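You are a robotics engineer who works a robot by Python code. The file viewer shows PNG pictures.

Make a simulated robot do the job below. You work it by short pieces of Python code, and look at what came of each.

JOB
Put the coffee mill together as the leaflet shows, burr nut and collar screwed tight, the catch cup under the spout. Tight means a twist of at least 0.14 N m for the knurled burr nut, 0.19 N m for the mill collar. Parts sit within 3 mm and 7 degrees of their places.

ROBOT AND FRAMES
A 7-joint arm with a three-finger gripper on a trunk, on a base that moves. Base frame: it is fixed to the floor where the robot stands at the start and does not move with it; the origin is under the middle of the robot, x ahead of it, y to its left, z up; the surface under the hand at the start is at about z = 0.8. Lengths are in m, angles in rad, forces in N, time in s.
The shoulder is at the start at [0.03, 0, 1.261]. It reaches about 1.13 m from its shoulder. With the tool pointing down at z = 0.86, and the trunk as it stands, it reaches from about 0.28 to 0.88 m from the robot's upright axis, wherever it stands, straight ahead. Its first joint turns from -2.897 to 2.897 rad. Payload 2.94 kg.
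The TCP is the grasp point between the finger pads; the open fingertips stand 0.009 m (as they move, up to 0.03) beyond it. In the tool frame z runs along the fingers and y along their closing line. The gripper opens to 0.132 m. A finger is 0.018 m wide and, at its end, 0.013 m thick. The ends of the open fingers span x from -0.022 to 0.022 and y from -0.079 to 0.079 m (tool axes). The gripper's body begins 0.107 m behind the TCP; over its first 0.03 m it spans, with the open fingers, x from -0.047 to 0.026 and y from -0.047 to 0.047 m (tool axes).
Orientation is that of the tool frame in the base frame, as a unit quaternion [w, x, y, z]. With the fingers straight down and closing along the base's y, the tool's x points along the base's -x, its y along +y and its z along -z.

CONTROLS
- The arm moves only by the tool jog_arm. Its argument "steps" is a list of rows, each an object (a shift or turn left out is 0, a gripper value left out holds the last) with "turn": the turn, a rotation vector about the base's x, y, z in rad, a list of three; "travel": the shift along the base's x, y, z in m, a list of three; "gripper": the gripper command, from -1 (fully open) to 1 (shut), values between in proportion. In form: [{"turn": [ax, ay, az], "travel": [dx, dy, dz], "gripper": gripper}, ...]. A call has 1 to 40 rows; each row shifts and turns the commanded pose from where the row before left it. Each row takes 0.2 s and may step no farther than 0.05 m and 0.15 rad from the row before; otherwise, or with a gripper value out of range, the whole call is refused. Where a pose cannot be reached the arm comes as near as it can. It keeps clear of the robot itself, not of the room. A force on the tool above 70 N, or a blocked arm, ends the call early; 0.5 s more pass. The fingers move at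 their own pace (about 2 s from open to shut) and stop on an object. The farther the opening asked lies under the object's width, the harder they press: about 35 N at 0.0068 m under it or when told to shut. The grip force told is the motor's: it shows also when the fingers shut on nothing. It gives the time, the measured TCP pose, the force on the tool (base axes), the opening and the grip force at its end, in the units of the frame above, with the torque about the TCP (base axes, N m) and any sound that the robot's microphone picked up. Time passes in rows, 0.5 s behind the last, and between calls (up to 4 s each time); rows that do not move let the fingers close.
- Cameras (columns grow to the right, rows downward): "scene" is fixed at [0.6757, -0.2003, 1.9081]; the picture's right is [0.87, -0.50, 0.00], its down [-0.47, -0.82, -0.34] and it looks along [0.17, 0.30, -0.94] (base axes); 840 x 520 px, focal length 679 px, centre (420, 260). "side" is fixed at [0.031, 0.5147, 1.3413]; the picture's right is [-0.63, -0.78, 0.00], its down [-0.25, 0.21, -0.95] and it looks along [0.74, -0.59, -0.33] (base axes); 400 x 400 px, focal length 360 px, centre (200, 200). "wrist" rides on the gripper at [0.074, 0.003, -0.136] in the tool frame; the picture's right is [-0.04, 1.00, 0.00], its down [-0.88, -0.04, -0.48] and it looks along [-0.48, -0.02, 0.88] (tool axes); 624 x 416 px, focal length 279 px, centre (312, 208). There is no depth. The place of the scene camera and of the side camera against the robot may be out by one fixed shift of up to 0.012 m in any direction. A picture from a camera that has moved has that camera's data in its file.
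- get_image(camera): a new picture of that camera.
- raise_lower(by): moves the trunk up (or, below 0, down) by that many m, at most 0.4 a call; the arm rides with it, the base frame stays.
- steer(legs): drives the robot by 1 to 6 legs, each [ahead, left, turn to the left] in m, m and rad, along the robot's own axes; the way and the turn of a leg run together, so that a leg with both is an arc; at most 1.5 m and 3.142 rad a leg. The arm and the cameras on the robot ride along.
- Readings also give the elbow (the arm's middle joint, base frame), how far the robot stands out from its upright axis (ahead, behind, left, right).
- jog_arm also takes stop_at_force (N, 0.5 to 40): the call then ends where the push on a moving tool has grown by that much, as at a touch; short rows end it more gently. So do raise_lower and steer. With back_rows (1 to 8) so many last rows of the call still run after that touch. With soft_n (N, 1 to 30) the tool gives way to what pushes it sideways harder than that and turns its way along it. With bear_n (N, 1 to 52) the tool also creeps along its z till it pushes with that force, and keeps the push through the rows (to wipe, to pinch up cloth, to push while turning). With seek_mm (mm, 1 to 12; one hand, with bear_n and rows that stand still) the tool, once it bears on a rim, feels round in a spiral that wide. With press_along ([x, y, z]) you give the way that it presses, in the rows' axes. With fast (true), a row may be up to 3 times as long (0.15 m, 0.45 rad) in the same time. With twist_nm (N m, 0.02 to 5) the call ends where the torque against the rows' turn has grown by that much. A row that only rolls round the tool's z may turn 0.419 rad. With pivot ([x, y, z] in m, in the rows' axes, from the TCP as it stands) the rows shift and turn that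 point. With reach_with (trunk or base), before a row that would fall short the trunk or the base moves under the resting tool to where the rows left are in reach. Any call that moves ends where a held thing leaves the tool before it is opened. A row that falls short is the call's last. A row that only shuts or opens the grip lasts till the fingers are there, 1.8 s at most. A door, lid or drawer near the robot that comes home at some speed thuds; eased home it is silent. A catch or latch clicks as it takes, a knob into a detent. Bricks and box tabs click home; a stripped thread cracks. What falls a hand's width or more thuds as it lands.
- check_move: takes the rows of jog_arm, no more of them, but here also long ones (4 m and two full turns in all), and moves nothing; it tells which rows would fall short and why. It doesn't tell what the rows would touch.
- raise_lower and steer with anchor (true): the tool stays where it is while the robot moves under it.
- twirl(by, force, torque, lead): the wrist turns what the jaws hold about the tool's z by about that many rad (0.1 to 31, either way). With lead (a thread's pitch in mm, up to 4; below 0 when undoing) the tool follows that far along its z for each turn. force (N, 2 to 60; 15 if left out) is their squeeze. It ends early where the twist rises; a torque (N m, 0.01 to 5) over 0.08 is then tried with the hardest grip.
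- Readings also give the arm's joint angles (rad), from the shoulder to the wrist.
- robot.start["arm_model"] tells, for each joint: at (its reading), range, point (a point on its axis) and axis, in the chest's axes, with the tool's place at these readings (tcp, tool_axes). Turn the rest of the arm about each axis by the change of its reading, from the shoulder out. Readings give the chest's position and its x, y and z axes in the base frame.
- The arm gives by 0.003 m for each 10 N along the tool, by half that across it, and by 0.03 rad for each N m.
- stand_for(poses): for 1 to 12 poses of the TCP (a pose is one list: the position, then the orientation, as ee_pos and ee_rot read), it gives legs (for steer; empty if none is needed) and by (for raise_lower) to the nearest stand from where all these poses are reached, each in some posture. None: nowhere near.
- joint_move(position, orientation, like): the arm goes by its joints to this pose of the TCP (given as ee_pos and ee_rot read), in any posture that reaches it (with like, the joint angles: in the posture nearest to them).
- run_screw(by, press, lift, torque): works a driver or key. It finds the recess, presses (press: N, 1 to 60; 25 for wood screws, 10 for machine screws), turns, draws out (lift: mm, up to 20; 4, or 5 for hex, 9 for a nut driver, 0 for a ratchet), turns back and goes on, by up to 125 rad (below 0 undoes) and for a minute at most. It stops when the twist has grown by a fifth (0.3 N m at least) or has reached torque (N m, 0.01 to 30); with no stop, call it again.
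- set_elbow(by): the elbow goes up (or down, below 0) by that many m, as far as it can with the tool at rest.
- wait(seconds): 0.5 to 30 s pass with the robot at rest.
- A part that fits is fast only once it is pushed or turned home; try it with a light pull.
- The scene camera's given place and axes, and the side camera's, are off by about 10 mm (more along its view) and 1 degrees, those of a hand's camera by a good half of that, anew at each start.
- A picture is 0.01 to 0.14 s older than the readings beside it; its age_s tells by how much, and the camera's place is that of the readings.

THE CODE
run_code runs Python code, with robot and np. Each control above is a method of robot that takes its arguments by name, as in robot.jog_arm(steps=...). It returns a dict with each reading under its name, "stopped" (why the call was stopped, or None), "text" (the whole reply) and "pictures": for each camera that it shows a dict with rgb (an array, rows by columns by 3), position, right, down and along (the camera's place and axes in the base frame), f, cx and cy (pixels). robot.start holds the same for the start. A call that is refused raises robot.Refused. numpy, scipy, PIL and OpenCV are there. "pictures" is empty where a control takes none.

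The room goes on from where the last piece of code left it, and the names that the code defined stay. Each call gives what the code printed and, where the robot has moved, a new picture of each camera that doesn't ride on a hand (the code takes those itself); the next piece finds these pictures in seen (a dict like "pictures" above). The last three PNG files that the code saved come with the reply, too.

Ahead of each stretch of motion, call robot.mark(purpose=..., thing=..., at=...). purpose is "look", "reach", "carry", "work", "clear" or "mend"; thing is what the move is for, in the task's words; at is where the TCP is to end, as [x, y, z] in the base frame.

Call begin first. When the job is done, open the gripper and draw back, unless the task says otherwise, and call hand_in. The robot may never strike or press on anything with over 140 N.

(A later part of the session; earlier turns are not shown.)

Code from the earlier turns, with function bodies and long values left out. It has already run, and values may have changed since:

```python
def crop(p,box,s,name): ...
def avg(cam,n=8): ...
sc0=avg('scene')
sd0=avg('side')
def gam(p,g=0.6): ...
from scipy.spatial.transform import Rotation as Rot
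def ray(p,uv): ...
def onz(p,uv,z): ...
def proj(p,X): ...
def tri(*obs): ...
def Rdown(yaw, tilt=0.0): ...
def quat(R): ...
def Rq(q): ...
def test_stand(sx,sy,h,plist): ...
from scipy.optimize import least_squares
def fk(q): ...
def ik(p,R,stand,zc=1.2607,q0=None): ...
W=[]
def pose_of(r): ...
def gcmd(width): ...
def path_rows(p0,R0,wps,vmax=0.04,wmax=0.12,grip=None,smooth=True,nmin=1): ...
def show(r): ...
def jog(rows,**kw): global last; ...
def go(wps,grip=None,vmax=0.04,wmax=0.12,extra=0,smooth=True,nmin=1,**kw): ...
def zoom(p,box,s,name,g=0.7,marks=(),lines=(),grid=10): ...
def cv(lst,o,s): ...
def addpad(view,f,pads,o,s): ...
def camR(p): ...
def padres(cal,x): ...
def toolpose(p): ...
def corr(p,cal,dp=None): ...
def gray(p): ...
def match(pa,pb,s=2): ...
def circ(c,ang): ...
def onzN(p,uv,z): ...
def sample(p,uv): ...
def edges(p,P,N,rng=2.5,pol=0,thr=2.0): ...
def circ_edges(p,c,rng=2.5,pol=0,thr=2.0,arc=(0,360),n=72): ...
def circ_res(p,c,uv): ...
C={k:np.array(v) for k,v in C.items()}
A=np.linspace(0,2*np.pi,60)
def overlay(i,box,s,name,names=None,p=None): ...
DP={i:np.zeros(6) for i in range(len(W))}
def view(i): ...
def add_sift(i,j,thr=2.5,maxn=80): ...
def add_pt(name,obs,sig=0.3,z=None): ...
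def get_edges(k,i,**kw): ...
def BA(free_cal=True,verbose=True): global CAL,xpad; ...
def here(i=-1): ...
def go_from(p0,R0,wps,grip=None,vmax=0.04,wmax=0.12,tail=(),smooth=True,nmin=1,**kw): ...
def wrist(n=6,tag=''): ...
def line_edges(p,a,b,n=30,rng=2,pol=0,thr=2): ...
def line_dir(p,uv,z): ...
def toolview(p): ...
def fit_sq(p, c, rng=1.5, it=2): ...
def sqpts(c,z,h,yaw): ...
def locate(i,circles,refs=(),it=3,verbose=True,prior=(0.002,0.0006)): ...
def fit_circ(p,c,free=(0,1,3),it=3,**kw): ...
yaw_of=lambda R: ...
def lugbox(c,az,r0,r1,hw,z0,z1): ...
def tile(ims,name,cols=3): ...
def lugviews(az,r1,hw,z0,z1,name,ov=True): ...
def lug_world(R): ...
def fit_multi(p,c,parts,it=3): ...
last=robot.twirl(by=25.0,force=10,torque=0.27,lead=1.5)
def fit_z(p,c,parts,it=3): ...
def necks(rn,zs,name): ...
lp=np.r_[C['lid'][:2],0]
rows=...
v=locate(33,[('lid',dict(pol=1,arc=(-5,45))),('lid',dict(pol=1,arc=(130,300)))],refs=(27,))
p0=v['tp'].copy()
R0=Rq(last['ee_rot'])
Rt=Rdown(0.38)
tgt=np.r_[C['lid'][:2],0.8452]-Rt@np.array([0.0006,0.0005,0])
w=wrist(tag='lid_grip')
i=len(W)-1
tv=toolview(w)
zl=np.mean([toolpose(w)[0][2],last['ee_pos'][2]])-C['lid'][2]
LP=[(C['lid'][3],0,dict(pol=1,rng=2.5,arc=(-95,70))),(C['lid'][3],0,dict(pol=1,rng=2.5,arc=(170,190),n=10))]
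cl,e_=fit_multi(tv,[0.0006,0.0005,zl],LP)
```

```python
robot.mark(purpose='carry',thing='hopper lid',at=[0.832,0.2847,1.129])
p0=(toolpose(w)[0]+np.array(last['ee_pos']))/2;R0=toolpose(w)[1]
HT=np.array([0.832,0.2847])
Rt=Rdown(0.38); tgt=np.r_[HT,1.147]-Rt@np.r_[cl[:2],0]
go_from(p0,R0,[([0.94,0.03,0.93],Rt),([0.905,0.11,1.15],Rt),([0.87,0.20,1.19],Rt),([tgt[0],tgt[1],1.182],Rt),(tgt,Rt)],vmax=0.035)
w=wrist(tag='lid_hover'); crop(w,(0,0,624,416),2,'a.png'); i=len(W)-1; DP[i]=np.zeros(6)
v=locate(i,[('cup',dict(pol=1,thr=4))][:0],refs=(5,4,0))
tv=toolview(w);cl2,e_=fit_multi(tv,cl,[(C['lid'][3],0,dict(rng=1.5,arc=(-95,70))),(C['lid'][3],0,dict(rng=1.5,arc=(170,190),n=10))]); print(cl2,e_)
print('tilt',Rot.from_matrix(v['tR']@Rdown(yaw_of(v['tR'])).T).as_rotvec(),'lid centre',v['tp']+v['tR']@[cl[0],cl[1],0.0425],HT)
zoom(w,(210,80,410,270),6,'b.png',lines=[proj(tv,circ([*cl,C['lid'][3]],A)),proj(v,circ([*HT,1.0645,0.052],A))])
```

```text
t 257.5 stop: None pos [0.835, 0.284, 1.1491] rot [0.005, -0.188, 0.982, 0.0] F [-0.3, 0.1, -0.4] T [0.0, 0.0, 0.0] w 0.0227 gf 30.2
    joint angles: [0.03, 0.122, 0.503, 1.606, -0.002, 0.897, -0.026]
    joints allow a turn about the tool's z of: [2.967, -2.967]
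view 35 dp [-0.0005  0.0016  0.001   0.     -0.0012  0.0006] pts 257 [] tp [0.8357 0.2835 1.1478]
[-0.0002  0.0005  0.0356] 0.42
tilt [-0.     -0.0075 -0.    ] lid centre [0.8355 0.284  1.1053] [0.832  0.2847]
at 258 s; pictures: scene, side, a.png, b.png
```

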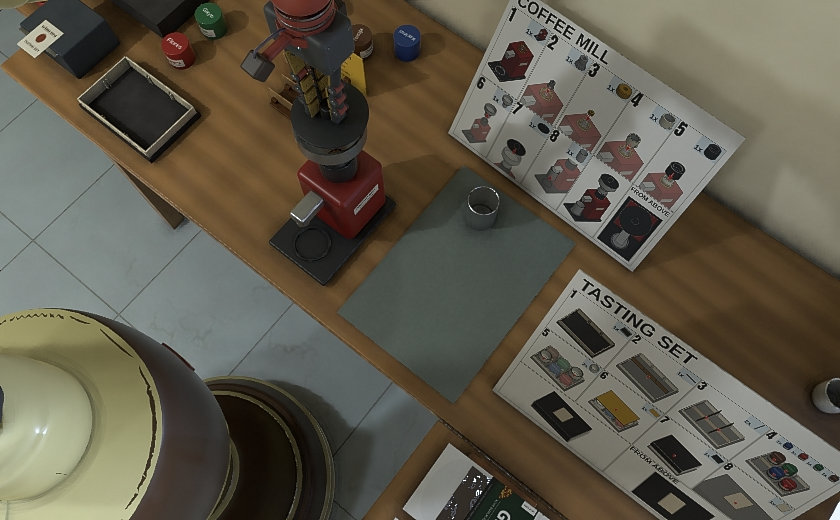

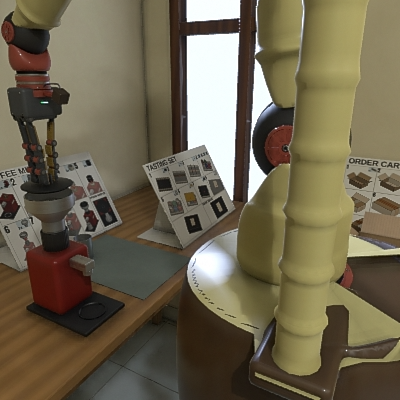

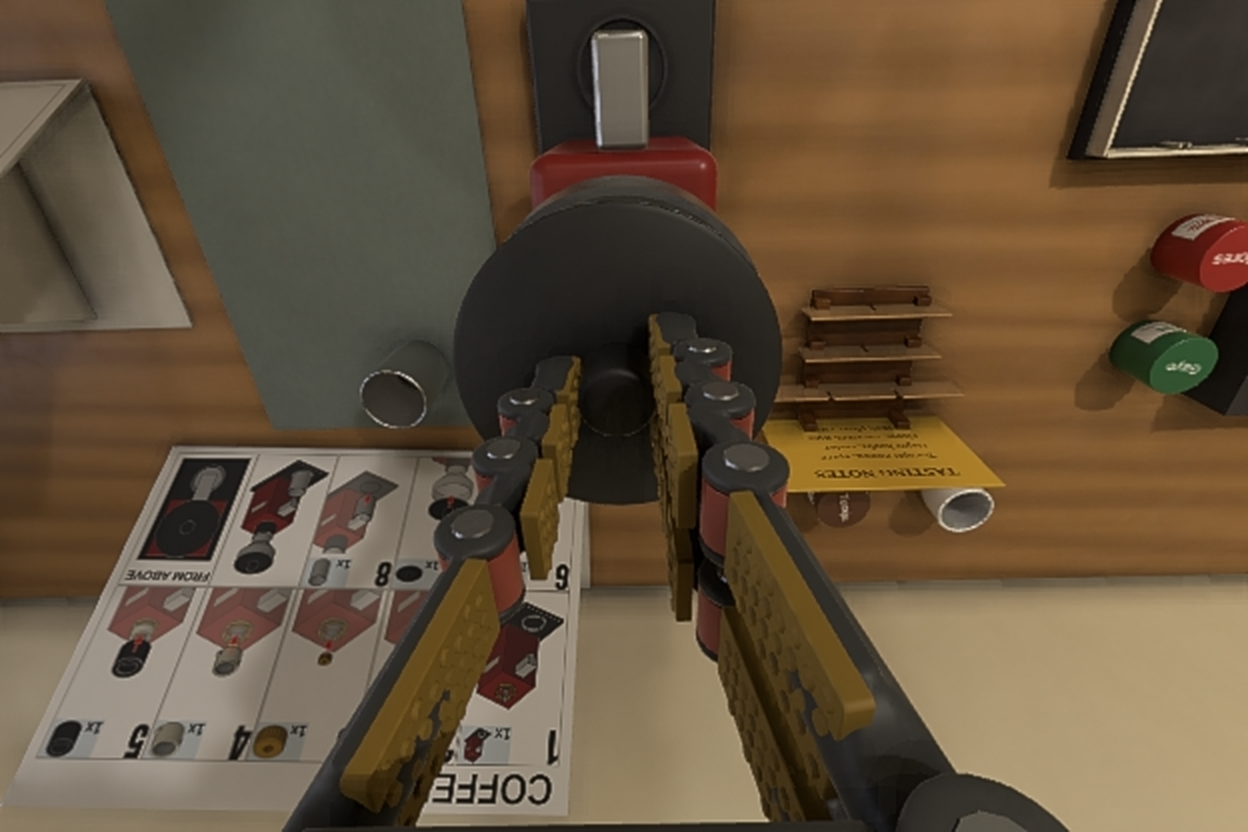

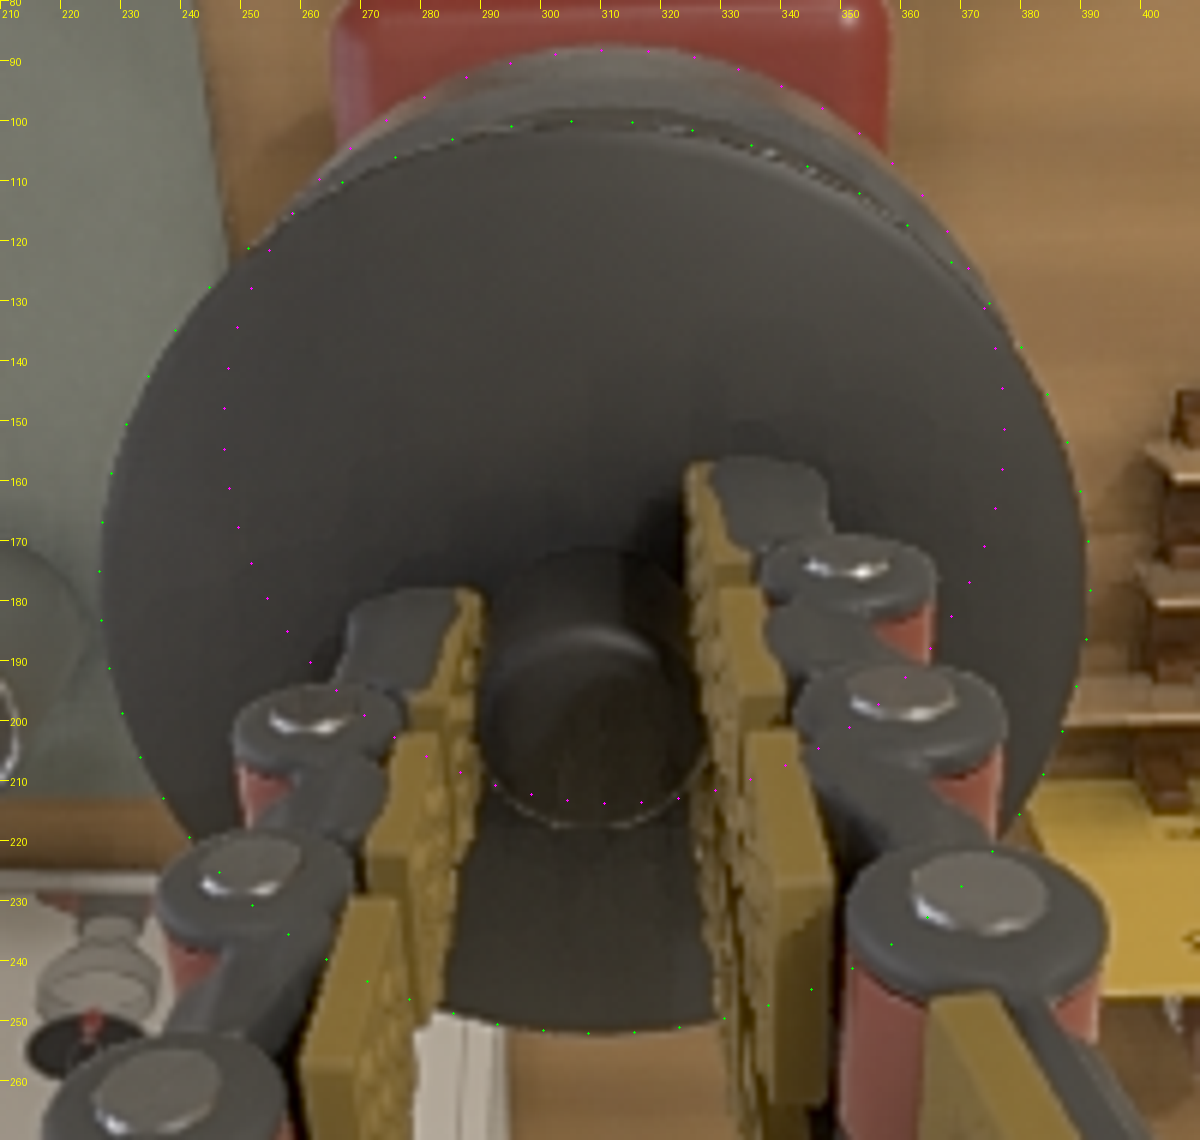

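```python
p0,R0=v['tp'],v['tR']
Rt=Rdown(0.38); tgt=np.r_[HT+[-0.0003,0],1.140]-Rt@np.r_[cl[:2],0]
rows=path_rows(p0,R0,[(tgt,Rt)],vmax=0.004,smooth=False)+[{'travel':[0,0,-0.002]} for k in range(10)]
jog(rows,stop_at_force=5)
w=wrist(tag='lid_on'); i=len(W)-1; DP[i]=np.zeros(6)
v=locate(i,[],refs=(5,4,0))
tv=toolview(w);cl2,e_=fit_multi(tv,cl,[(C['lid'][3],0,dict(rng=1.5,arc=(-95,70))),(C['lid'][3],0,dict(rng=1.5,arc=(170,190),n=10))]); print(cl2,e_)
print('tilt',Rot.from_matrix(v['tR']@Rdown(yaw_of(v['tR'])).T).as_rotvec(),'lid top centre',v['tp']+v['tR']@cl,HT)
zoom(w,(210,80,410,270),6,'b.png',lines=[proj(tv,circ([*cl,C['lid'][3]],A)),proj(v,circ([*HT,1.0645,0.052],A))])
sd=avg('side',4); crop(gam(sd,.6),(10,160,100,260),11,'a.png')
```

```text
t 260.2 stop: stopped in row 11: the force on the tool changed by as much as was asked; the commanded pose now lies on the row's line, as far along as the tool got pos [0.8307, 0.2849, 1.131] rot [0.001, -0.188, 0.982, 0.002] F [-0.5, 0.0, 0.2] T [-0.01, 0.0, -0.03] w 0.0227 gf 30.0
    joint angles: [0.028, 0.133, 0.52, 1.616, 0.005, 0.866, -0.028]
    joints allow a turn about the tool's z of: [2.967, -2.967]
    stopped in row 11: the force on the tool changed by as much as was asked; the commanded pose now lies on the row's line, as far along as the tool got
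view 36 dp [ 0.0011 -0.0009  0.0008  0.0002 -0.0007 -0.0012] pts 232 [] tp [0.831  0.2845 1.1287]
[0.     0.0005 0.0356] 0.33
tilt [ 0.002  -0.0005  0.    ] lid top centre [0.8305 0.2851 1.0936] [0.832  0.2847]
at 260 s; pictures: scene, side, b.png, a.png
```

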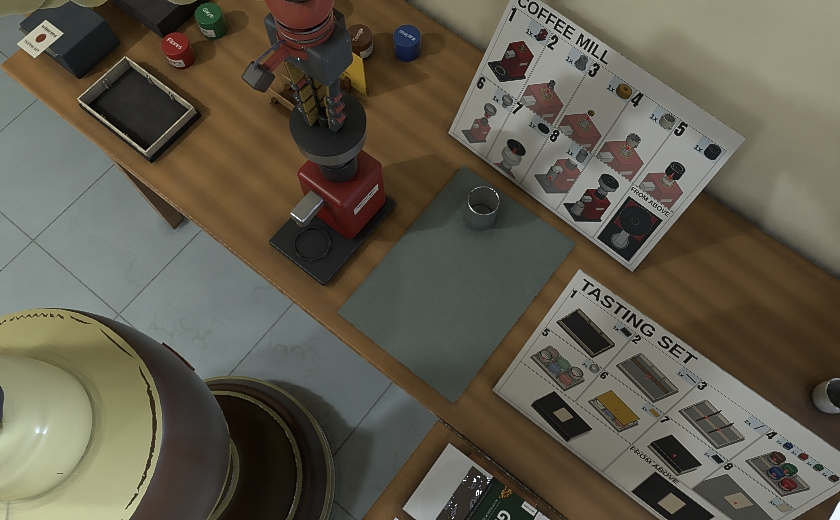

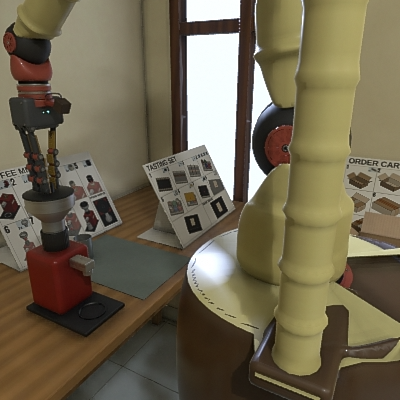

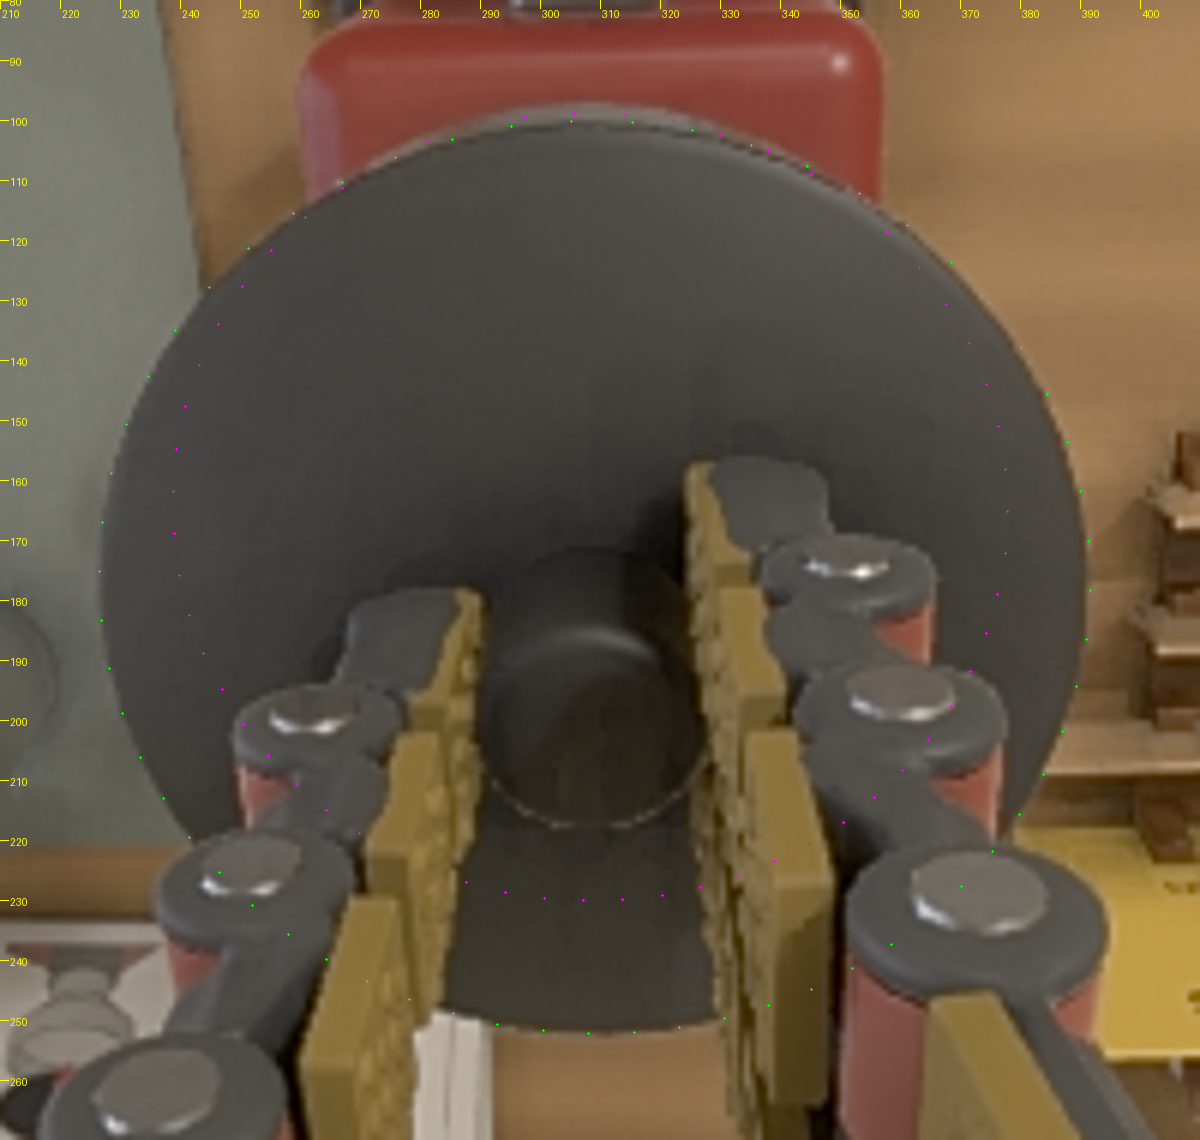

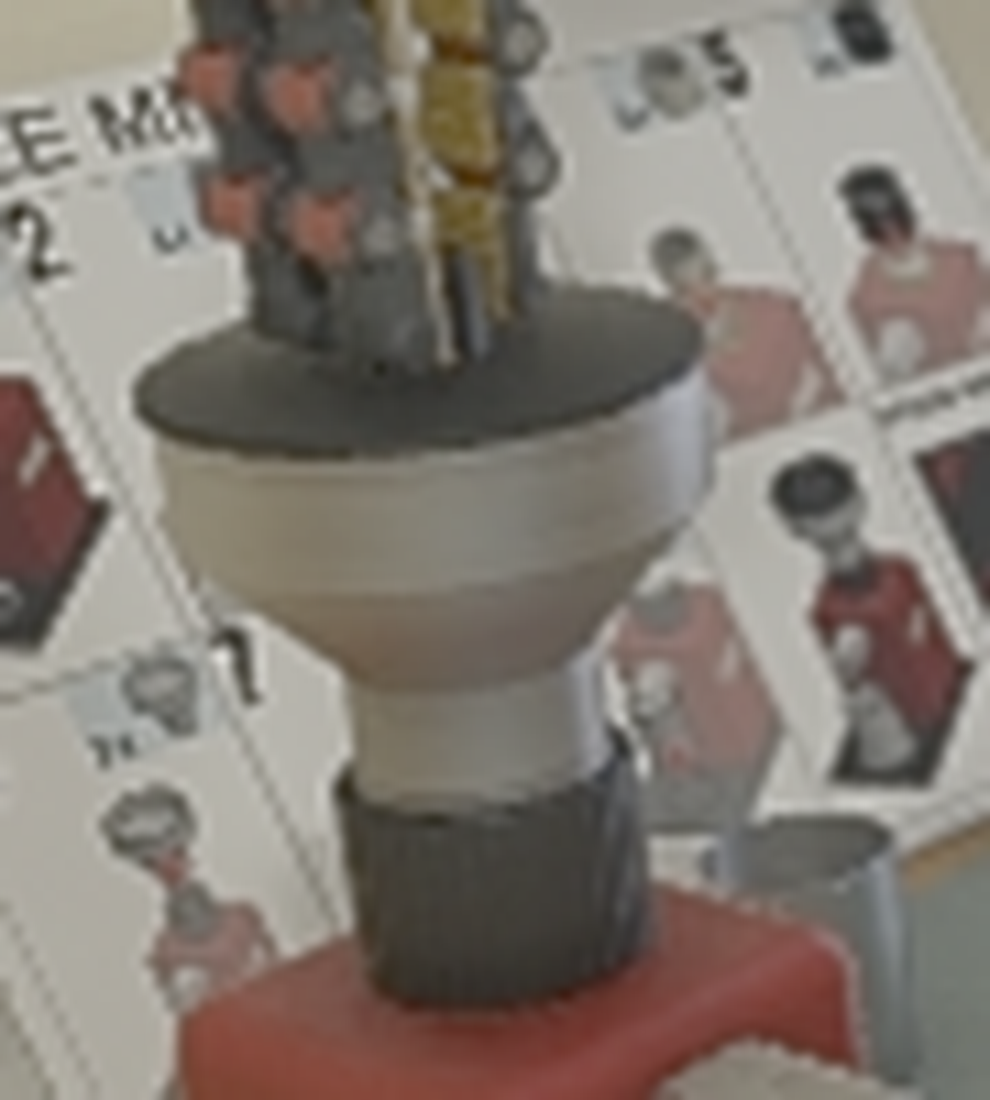

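```python
print(tri((view(1),(541.5,142.5)),(view(4),(357,45)),(view(15),(232,93))))
MY=0.3745; eu=np.array([np.cos(MY),np.sin(MY),0]); ev=np.array([-np.sin(MY),np.cos(MY),0]); AX=np.r_[C['seat_i'][:2],0]
def mill(u,v_,z): return AX+u*eu+v_*ev+np.array([0,0,z])
def tomill(X): d=np.array(X)-AX; return np.array([d@eu,d@ev,d[2]])
X=tri((view(1),(541.5,142.5)),(view(4),(357,45)),(view(15),(232,93)))[0]; print(tomill(X))
C['well_i']=np.r_[X,0.028];C['well_o']=np.r_[X,0.031]
ims=[]
for j,box,s in ((1,(505,105,580,180),8),(21,(350,270,425,335),8),(22,(360,305,430,375),8),(15,(195,60,270,125),8),(4,(322,8,397,83),8),(18,(365,80,430,145),8)):
    ims.append(zoom(W[j],box,s,None,g=0.5,lines=[proj(view(j),circ(C['well_i'],A)),proj(view(j),circ(C['well_o'],A))],grid=10))
tile(ims,'a.png',2)
zoom(W[1],(570,140,624,240),10,'b.png')
```

```text
(array([0.7412, 0.2533, 0.8138]), [array([ 0.6, -0.9]), array([ 0.8, -0.7]), array([1.3, 1.9])])
[-0.0958  0.0038  0.8138]
at 260 s; pictures: a.png, b.png
```

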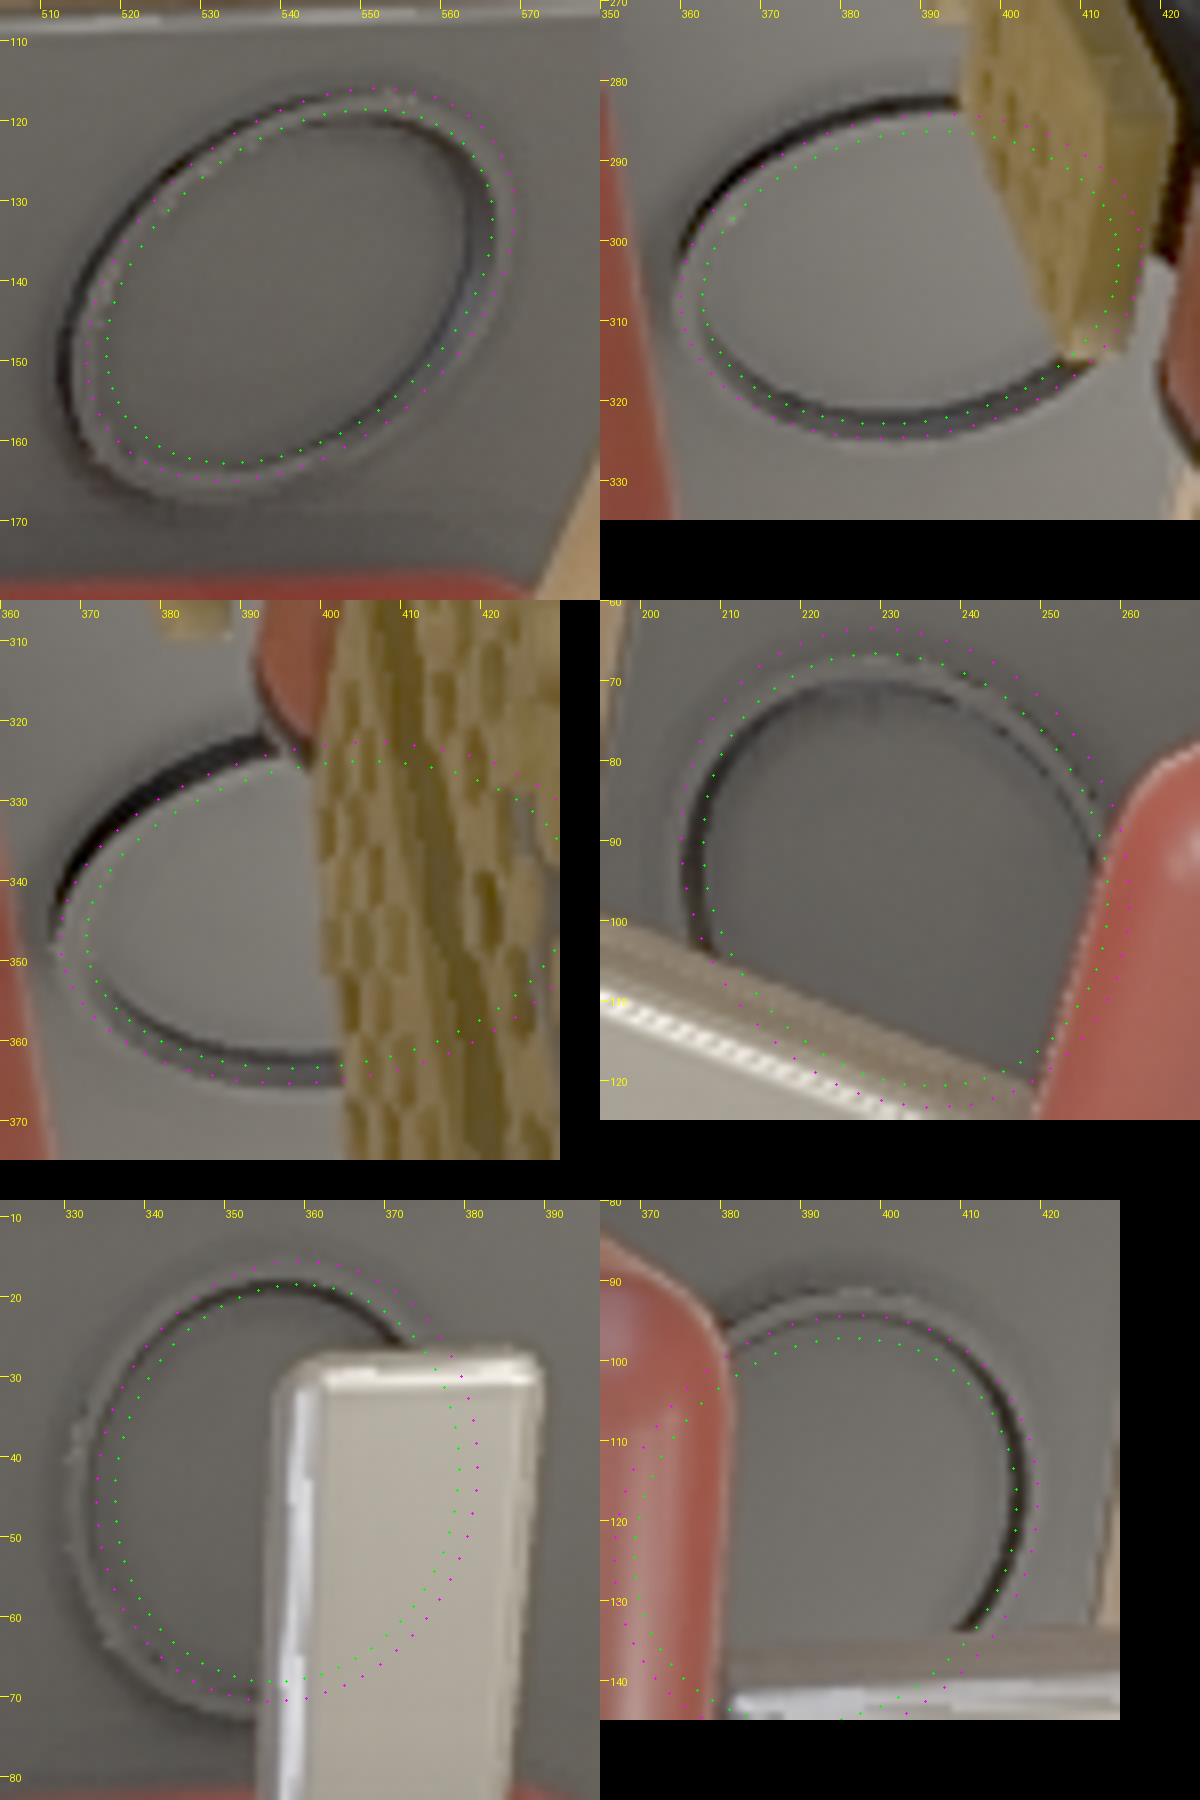

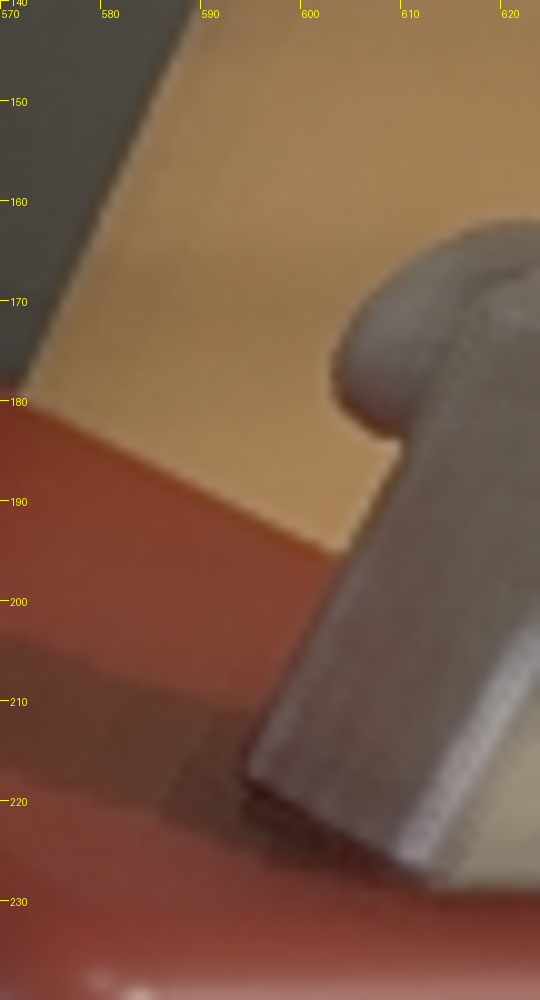

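```python
x=np.array([*mill(-0.095,0,0)[:2],0.812,0.815,0.0285])
def farang(j,c):
    d=c[:2]-view(j)['position'][:2]; return np.degrees(np.arctan2(d[1],d[0]))
spec={1:[(-70,70)],21:[(-50,40)],4:[(-40,50)],15:[(-60,40)],18:[(-30,50)]}
for it in range(3):
    E=[]
    for j in spec:
        a0=farang(j,x)
        for a,b in spec[j]:
            E.append((j,2,circ_edges(view(j),[x[0],x[1],x[2],x[4]],pol=-1,rng=2 if it==0 else 1.2,thr=1.5,arc=(a0+a,a0+b),n=30)))
            E.append((j,3,circ_edges(view(j),[x[0],x[1],x[3],x[4]],pol=1,rng=2 if it==0 else 1.2,thr=1.5,arc=(a0+a,a0+b),n=30)))
    r=least_squares(lambda x:np.concatenate([circ_res(view(j),[x[0],x[1],x[k],x[4]],e) for j,k,e in E]),x,x_scale=.001,loss='soft_l1',f_scale=.4);x=r.x
print(x,tomill(x[:3]),np.sqrt(np.mean(r.fun**2)),[(j,k,len(e)) for j,k,e in E])
WELL=x.copy()
ims=[]
for j,box,s in ((1,(505,105,580,180),8),(21,(350,270,425,335),8),(15,(195,60,270,125),8),(4,(322,8,397,83),8)):
    ims.append(zoom(W[j],box,s,None,g=0.5,lines=[proj(view(j),circ([x[0],x[1],x[2],x[4]],A)),proj(view(j),circ([x[0],x[1],x[3],x[4]],A))],grid=10))
tile(ims,'a.png',2)
# spout
for z in (0.905,0.91,0.915,0.92): print(z,tomill(onz(view(1),(613,173),z)))
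print('spout top corners',tomill(tri((view(4),(389.3,27.5)),(view(15),(172,99)))[0]),tomill(tri((view(4),(358,28)),(view(15),(167.5,135)))[0]))
a=tri((sc0,(303,224)),(sd0,(87.7,274.5)))[0]; b=tri((sc0,(338.2,164.5)),(sd0,(56.2,242.8)))[0]; print('nozzle bottom by fixed cams rel. seat top',a-b)
zoom(W[1],(570,140,624,240),10,'b.png',lines=[proj(view(1),circ([x[0],x[1],z,0.011],A)) for z in (0.91,0.915,0.92)])
```

```text
[0.743  0.2499 0.8153 0.8181 0.027 ] [-0.0954 -0.      0.8153] 0.36531880503898956 [(1, 2, 29), (1, 3, 22), (21, 2, 29), (21, 3, 0), (4, 2, 4), (4, 3, 1), (15, 2, 18), (15, 3, 7), (18, 2, 19), (18, 3, 10)]
0.905 [-0.09   0.01   0.905]
0.91 [-0.0922  0.0043  0.91  ]
0.915 [-0.0943 -0.0013  0.915 ]
0.92 [-0.0965 -0.007   0.92  ]
spout top corners [-0.1049  0.0125  0.9469] [-0.1054 -0.0145  0.9439]
nozzle bottom by fixed cams rel. seat top [-0.0872 -0.035  -0.0557]
at 260 s; pictures: a.png, b.png
```

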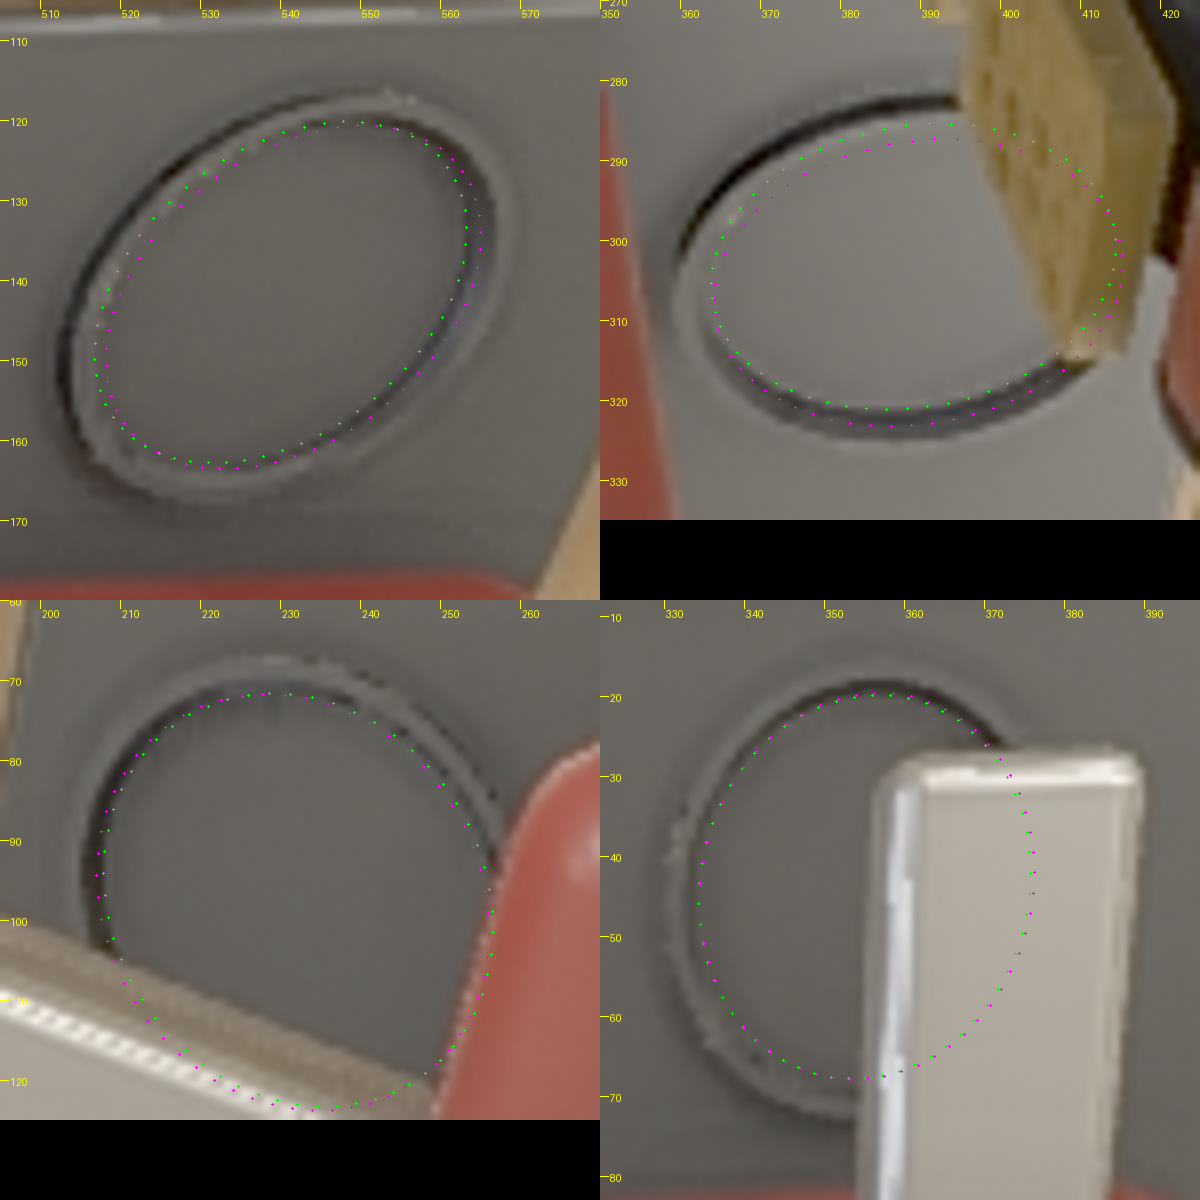

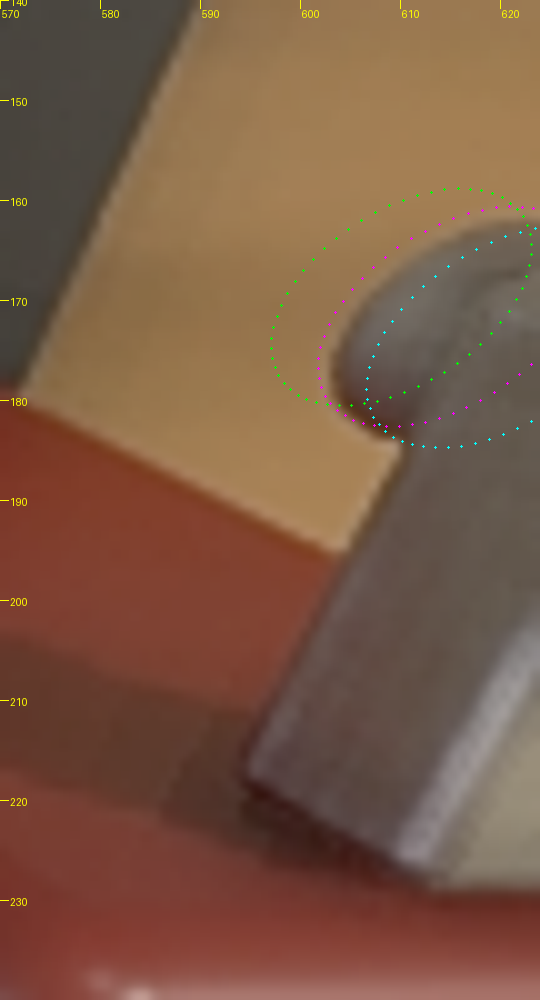

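```python
J1=np.array([0.319,0.094]); az=lambda p: float(np.arctan2(p[1]-J1[1],p[0]-J1[0]))
TILT=0.7
G=np.r_[C['cup'][:2],0.845]; Rg=Rdown(az(G),TILT); axis=Rg[:,2]
pre=G-0.0925*axis
p0,R0=view(36)['tp']+[0.001,0,0],view(36)['tR']
P3=np.r_[J1+(G[:2]-J1)*0.885,1.03]
rows=path_rows(p0,R0,[([0.832,0.2845,1.178],Rdown(0.36)),([0.91,0.165,1.15],Rdown(0.12)),(P3,Rdown(az(G),0.2)),(pre,Rg)],vmax=0.035,wmax=0.1)
rows[4]['gripper']=gcmd(0.076)
print(np.round(p0+np.cumsum([r['travel'] for r in rows],0),3)); print(robot.check_move(steps=rows)['text'])
jog([{'travel':[0.0011,-0.0002,-0.0004]},{},{'gripper':gcmd(0.038)}])
robot.mark(purpose='reach',thing='catch cup',at=[float(x) for x in G-0.0175*axis])
jog(rows)
w=wrist(tag='cup_near'); crop(w,(0,0,624,416),2,'a.png'); i=len(W)-1; DP[i]=np.zeros(6)
print(pre,toolpose(w)[0],Rot.from_matrix(toolpose(w)[1]@Rg.T).as_rotvec())
overlay(i,(240,90,380,240),7,'b.png',p=view(i),names=['cup'])
```

```text
[[0.832 0.285 1.14 ]
 [0.834 0.282 1.161]
 [0.843 0.268 1.173]
 [0.86  0.242 1.168]
 [0.877 0.215 1.162]
 [0.895 0.188 1.155]
 [0.91  0.168 1.141]
 [0.921 0.159 1.115]
 [0.93  0.154 1.084]
 [0.939 0.149 1.053]
 [0.947 0.146 1.026]
 [0.952 0.145 1.003]
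 [0.956 0.145 0.982]
 [0.96  0.146 0.961]
 [0.964 0.146 0.939]
 [0.967 0.146 0.923]
 [0.969 0.146 0.916]]
every row is in reach
t 261.4 stop: None pos [0.8319, 0.2841, 1.1286] rot [0.0, -0.188, 0.982, 0.001] F [-0.2, 0.3, -0.2] T [0.03, 0.03, 0.02] w 0.0376 gf 0.1
    mean force: [-0.14, -0.03, 0.37]
    joint angles: [0.03, 0.138, 0.52, 1.613, 0.003, 0.867, -0.028]
    joints allow a turn about the tool's z of: [2.967, -2.967]
t 266.0 stop: None pos [0.9684, 0.1472, 0.9154] rot [0.342, -0.041, 0.939, 0.013] F [0.3, -0.5, 0.5] T [-0.01, -0.01, -0.02] w 0.0756 gf 0.1
    joint angles: [0.302, 0.356, 0.895, 1.566, -0.009, -0.38, 0.002]
    joints allow a turn about the tool's z of: [2.967, -2.967]
[0.9686 0.1465 0.9157] [0.9682 0.1473 0.9143] [-0.0022  0.0033  0.0076]
at 266 s; pictures: scene, side, a.png, b.png
```

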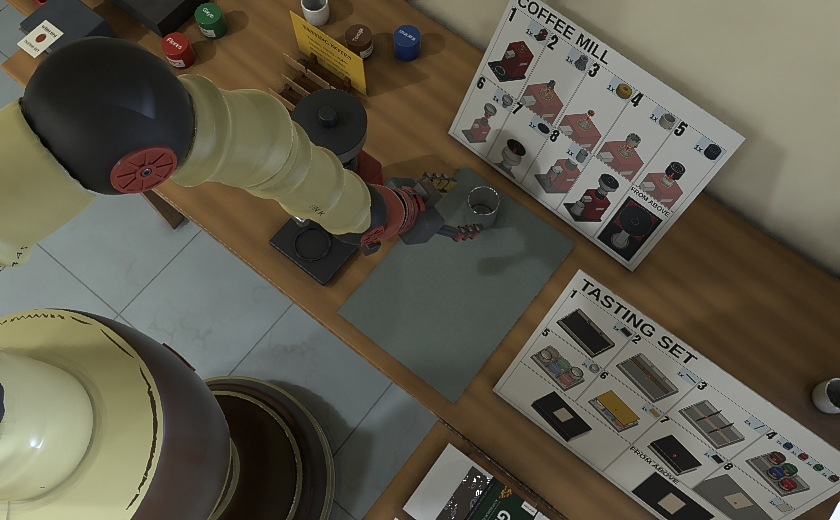

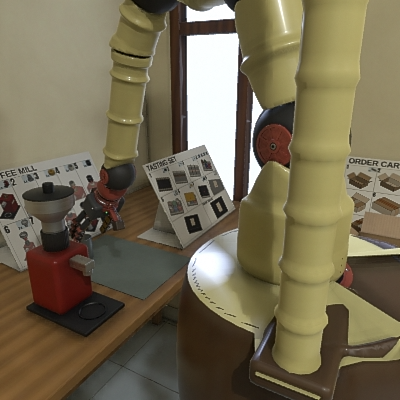

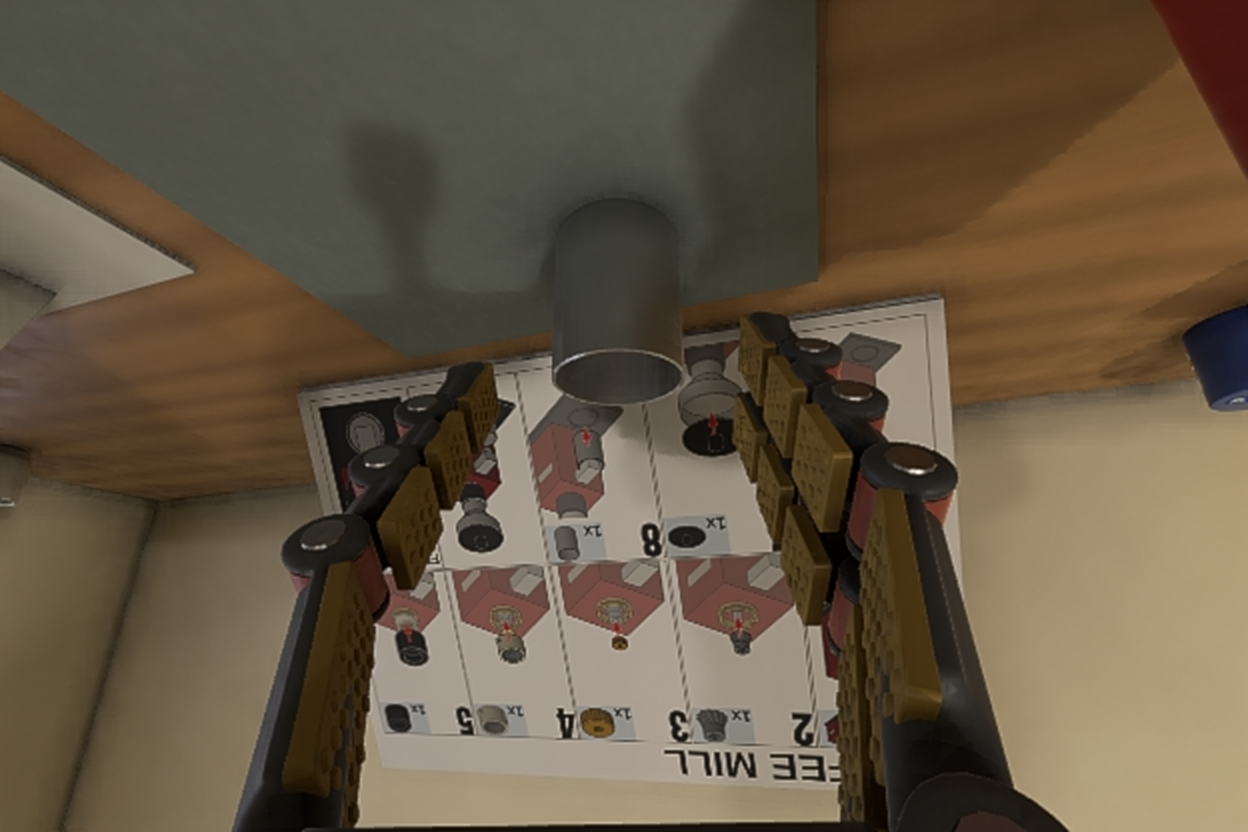

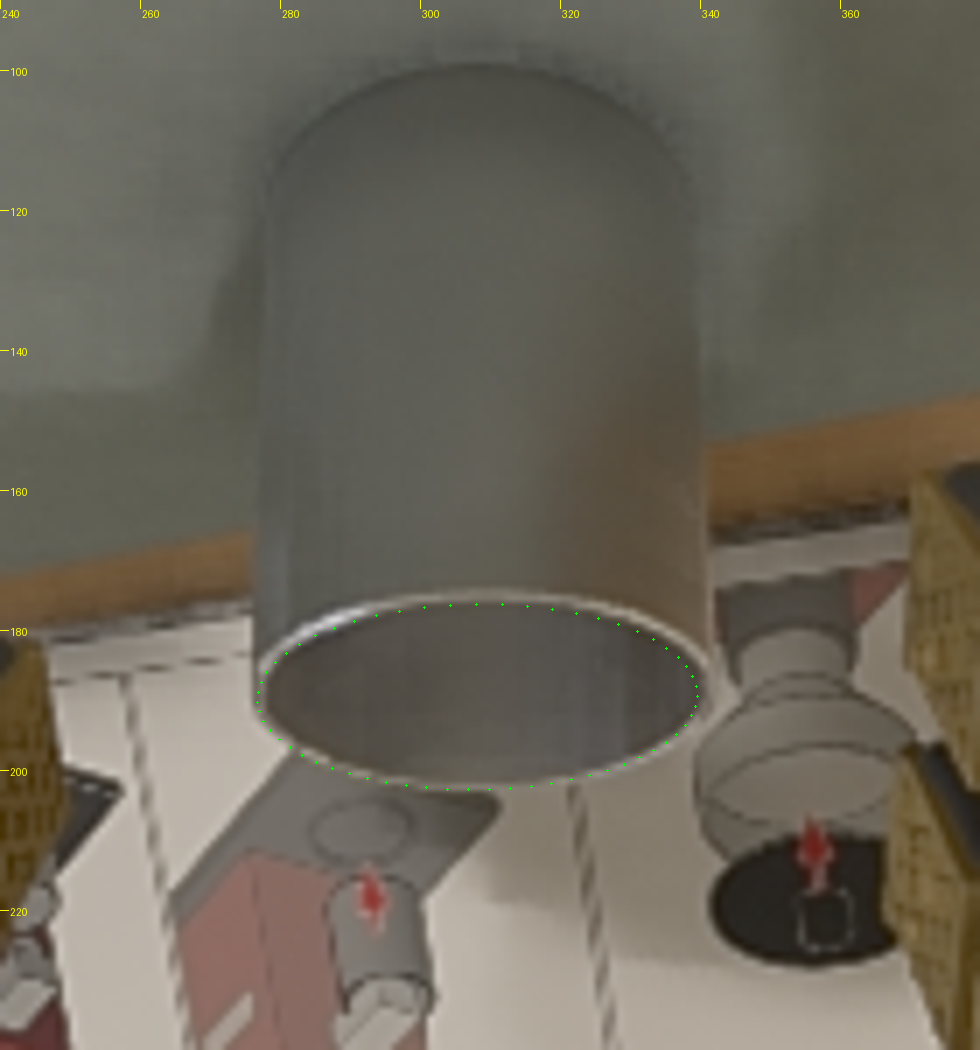

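```python
v=locate(37,[('cup',dict(pol=1,thr=3,rng=1.5))])
p0,R0=v['tp'],v['tR']
tgt=G-0.0175*axis-Rg@np.array([0.0004,0.0,0])
go_from(p0,R0,[(tgt,Rg)],vmax=0.02,tail=[{},{'gripper':gcmd(0.046)},{}])
w=wrist(tag='cup_grip'); i=len(W)-1; DP[i]=np.zeros(6); v=view(i)
print(tgt,v['tp'],Rot.from_matrix(v['tR']@Rg.T).as_rotvec())
crop(w,(0,0,624,416),2,'a.png')
zoom(w,(235,110,385,270),7,'b.png',lines=[proj(v,circ(C['cup'],A)),proj(v,circ([*C['cup'][:2],0.8025,0.026],A))])
```

```text
view 37 dp [ 0.0002 -0.0055 -0.0003  0.0002 -0.0008  0.0002] pts 0 [('cup', 67, 0.28)] tp [0.9684 0.1466 0.9144]
t 269.7 stop: None pos [1.0167, 0.1511, 0.8604] rot [0.342, -0.038, 0.939, 0.012] F [0.5, -0.2, 0.1] T [0.0, 0.01, -0.04] w 0.0524 gf 33.7
    mean force: [0.05, 0.15, -0.01]
    joint angles: [0.3, 0.555, 0.862, 1.379, 0.009, -0.356, -0.007]
    joints allow a turn about the tool's z of: [2.967, -2.967]
[1.017  0.1504 0.8586] [1.0168 0.1508 0.8595] [-0.004   0.0056 -0.0028]
at 270 s; pictures: scene, side, a.png, b.png
```

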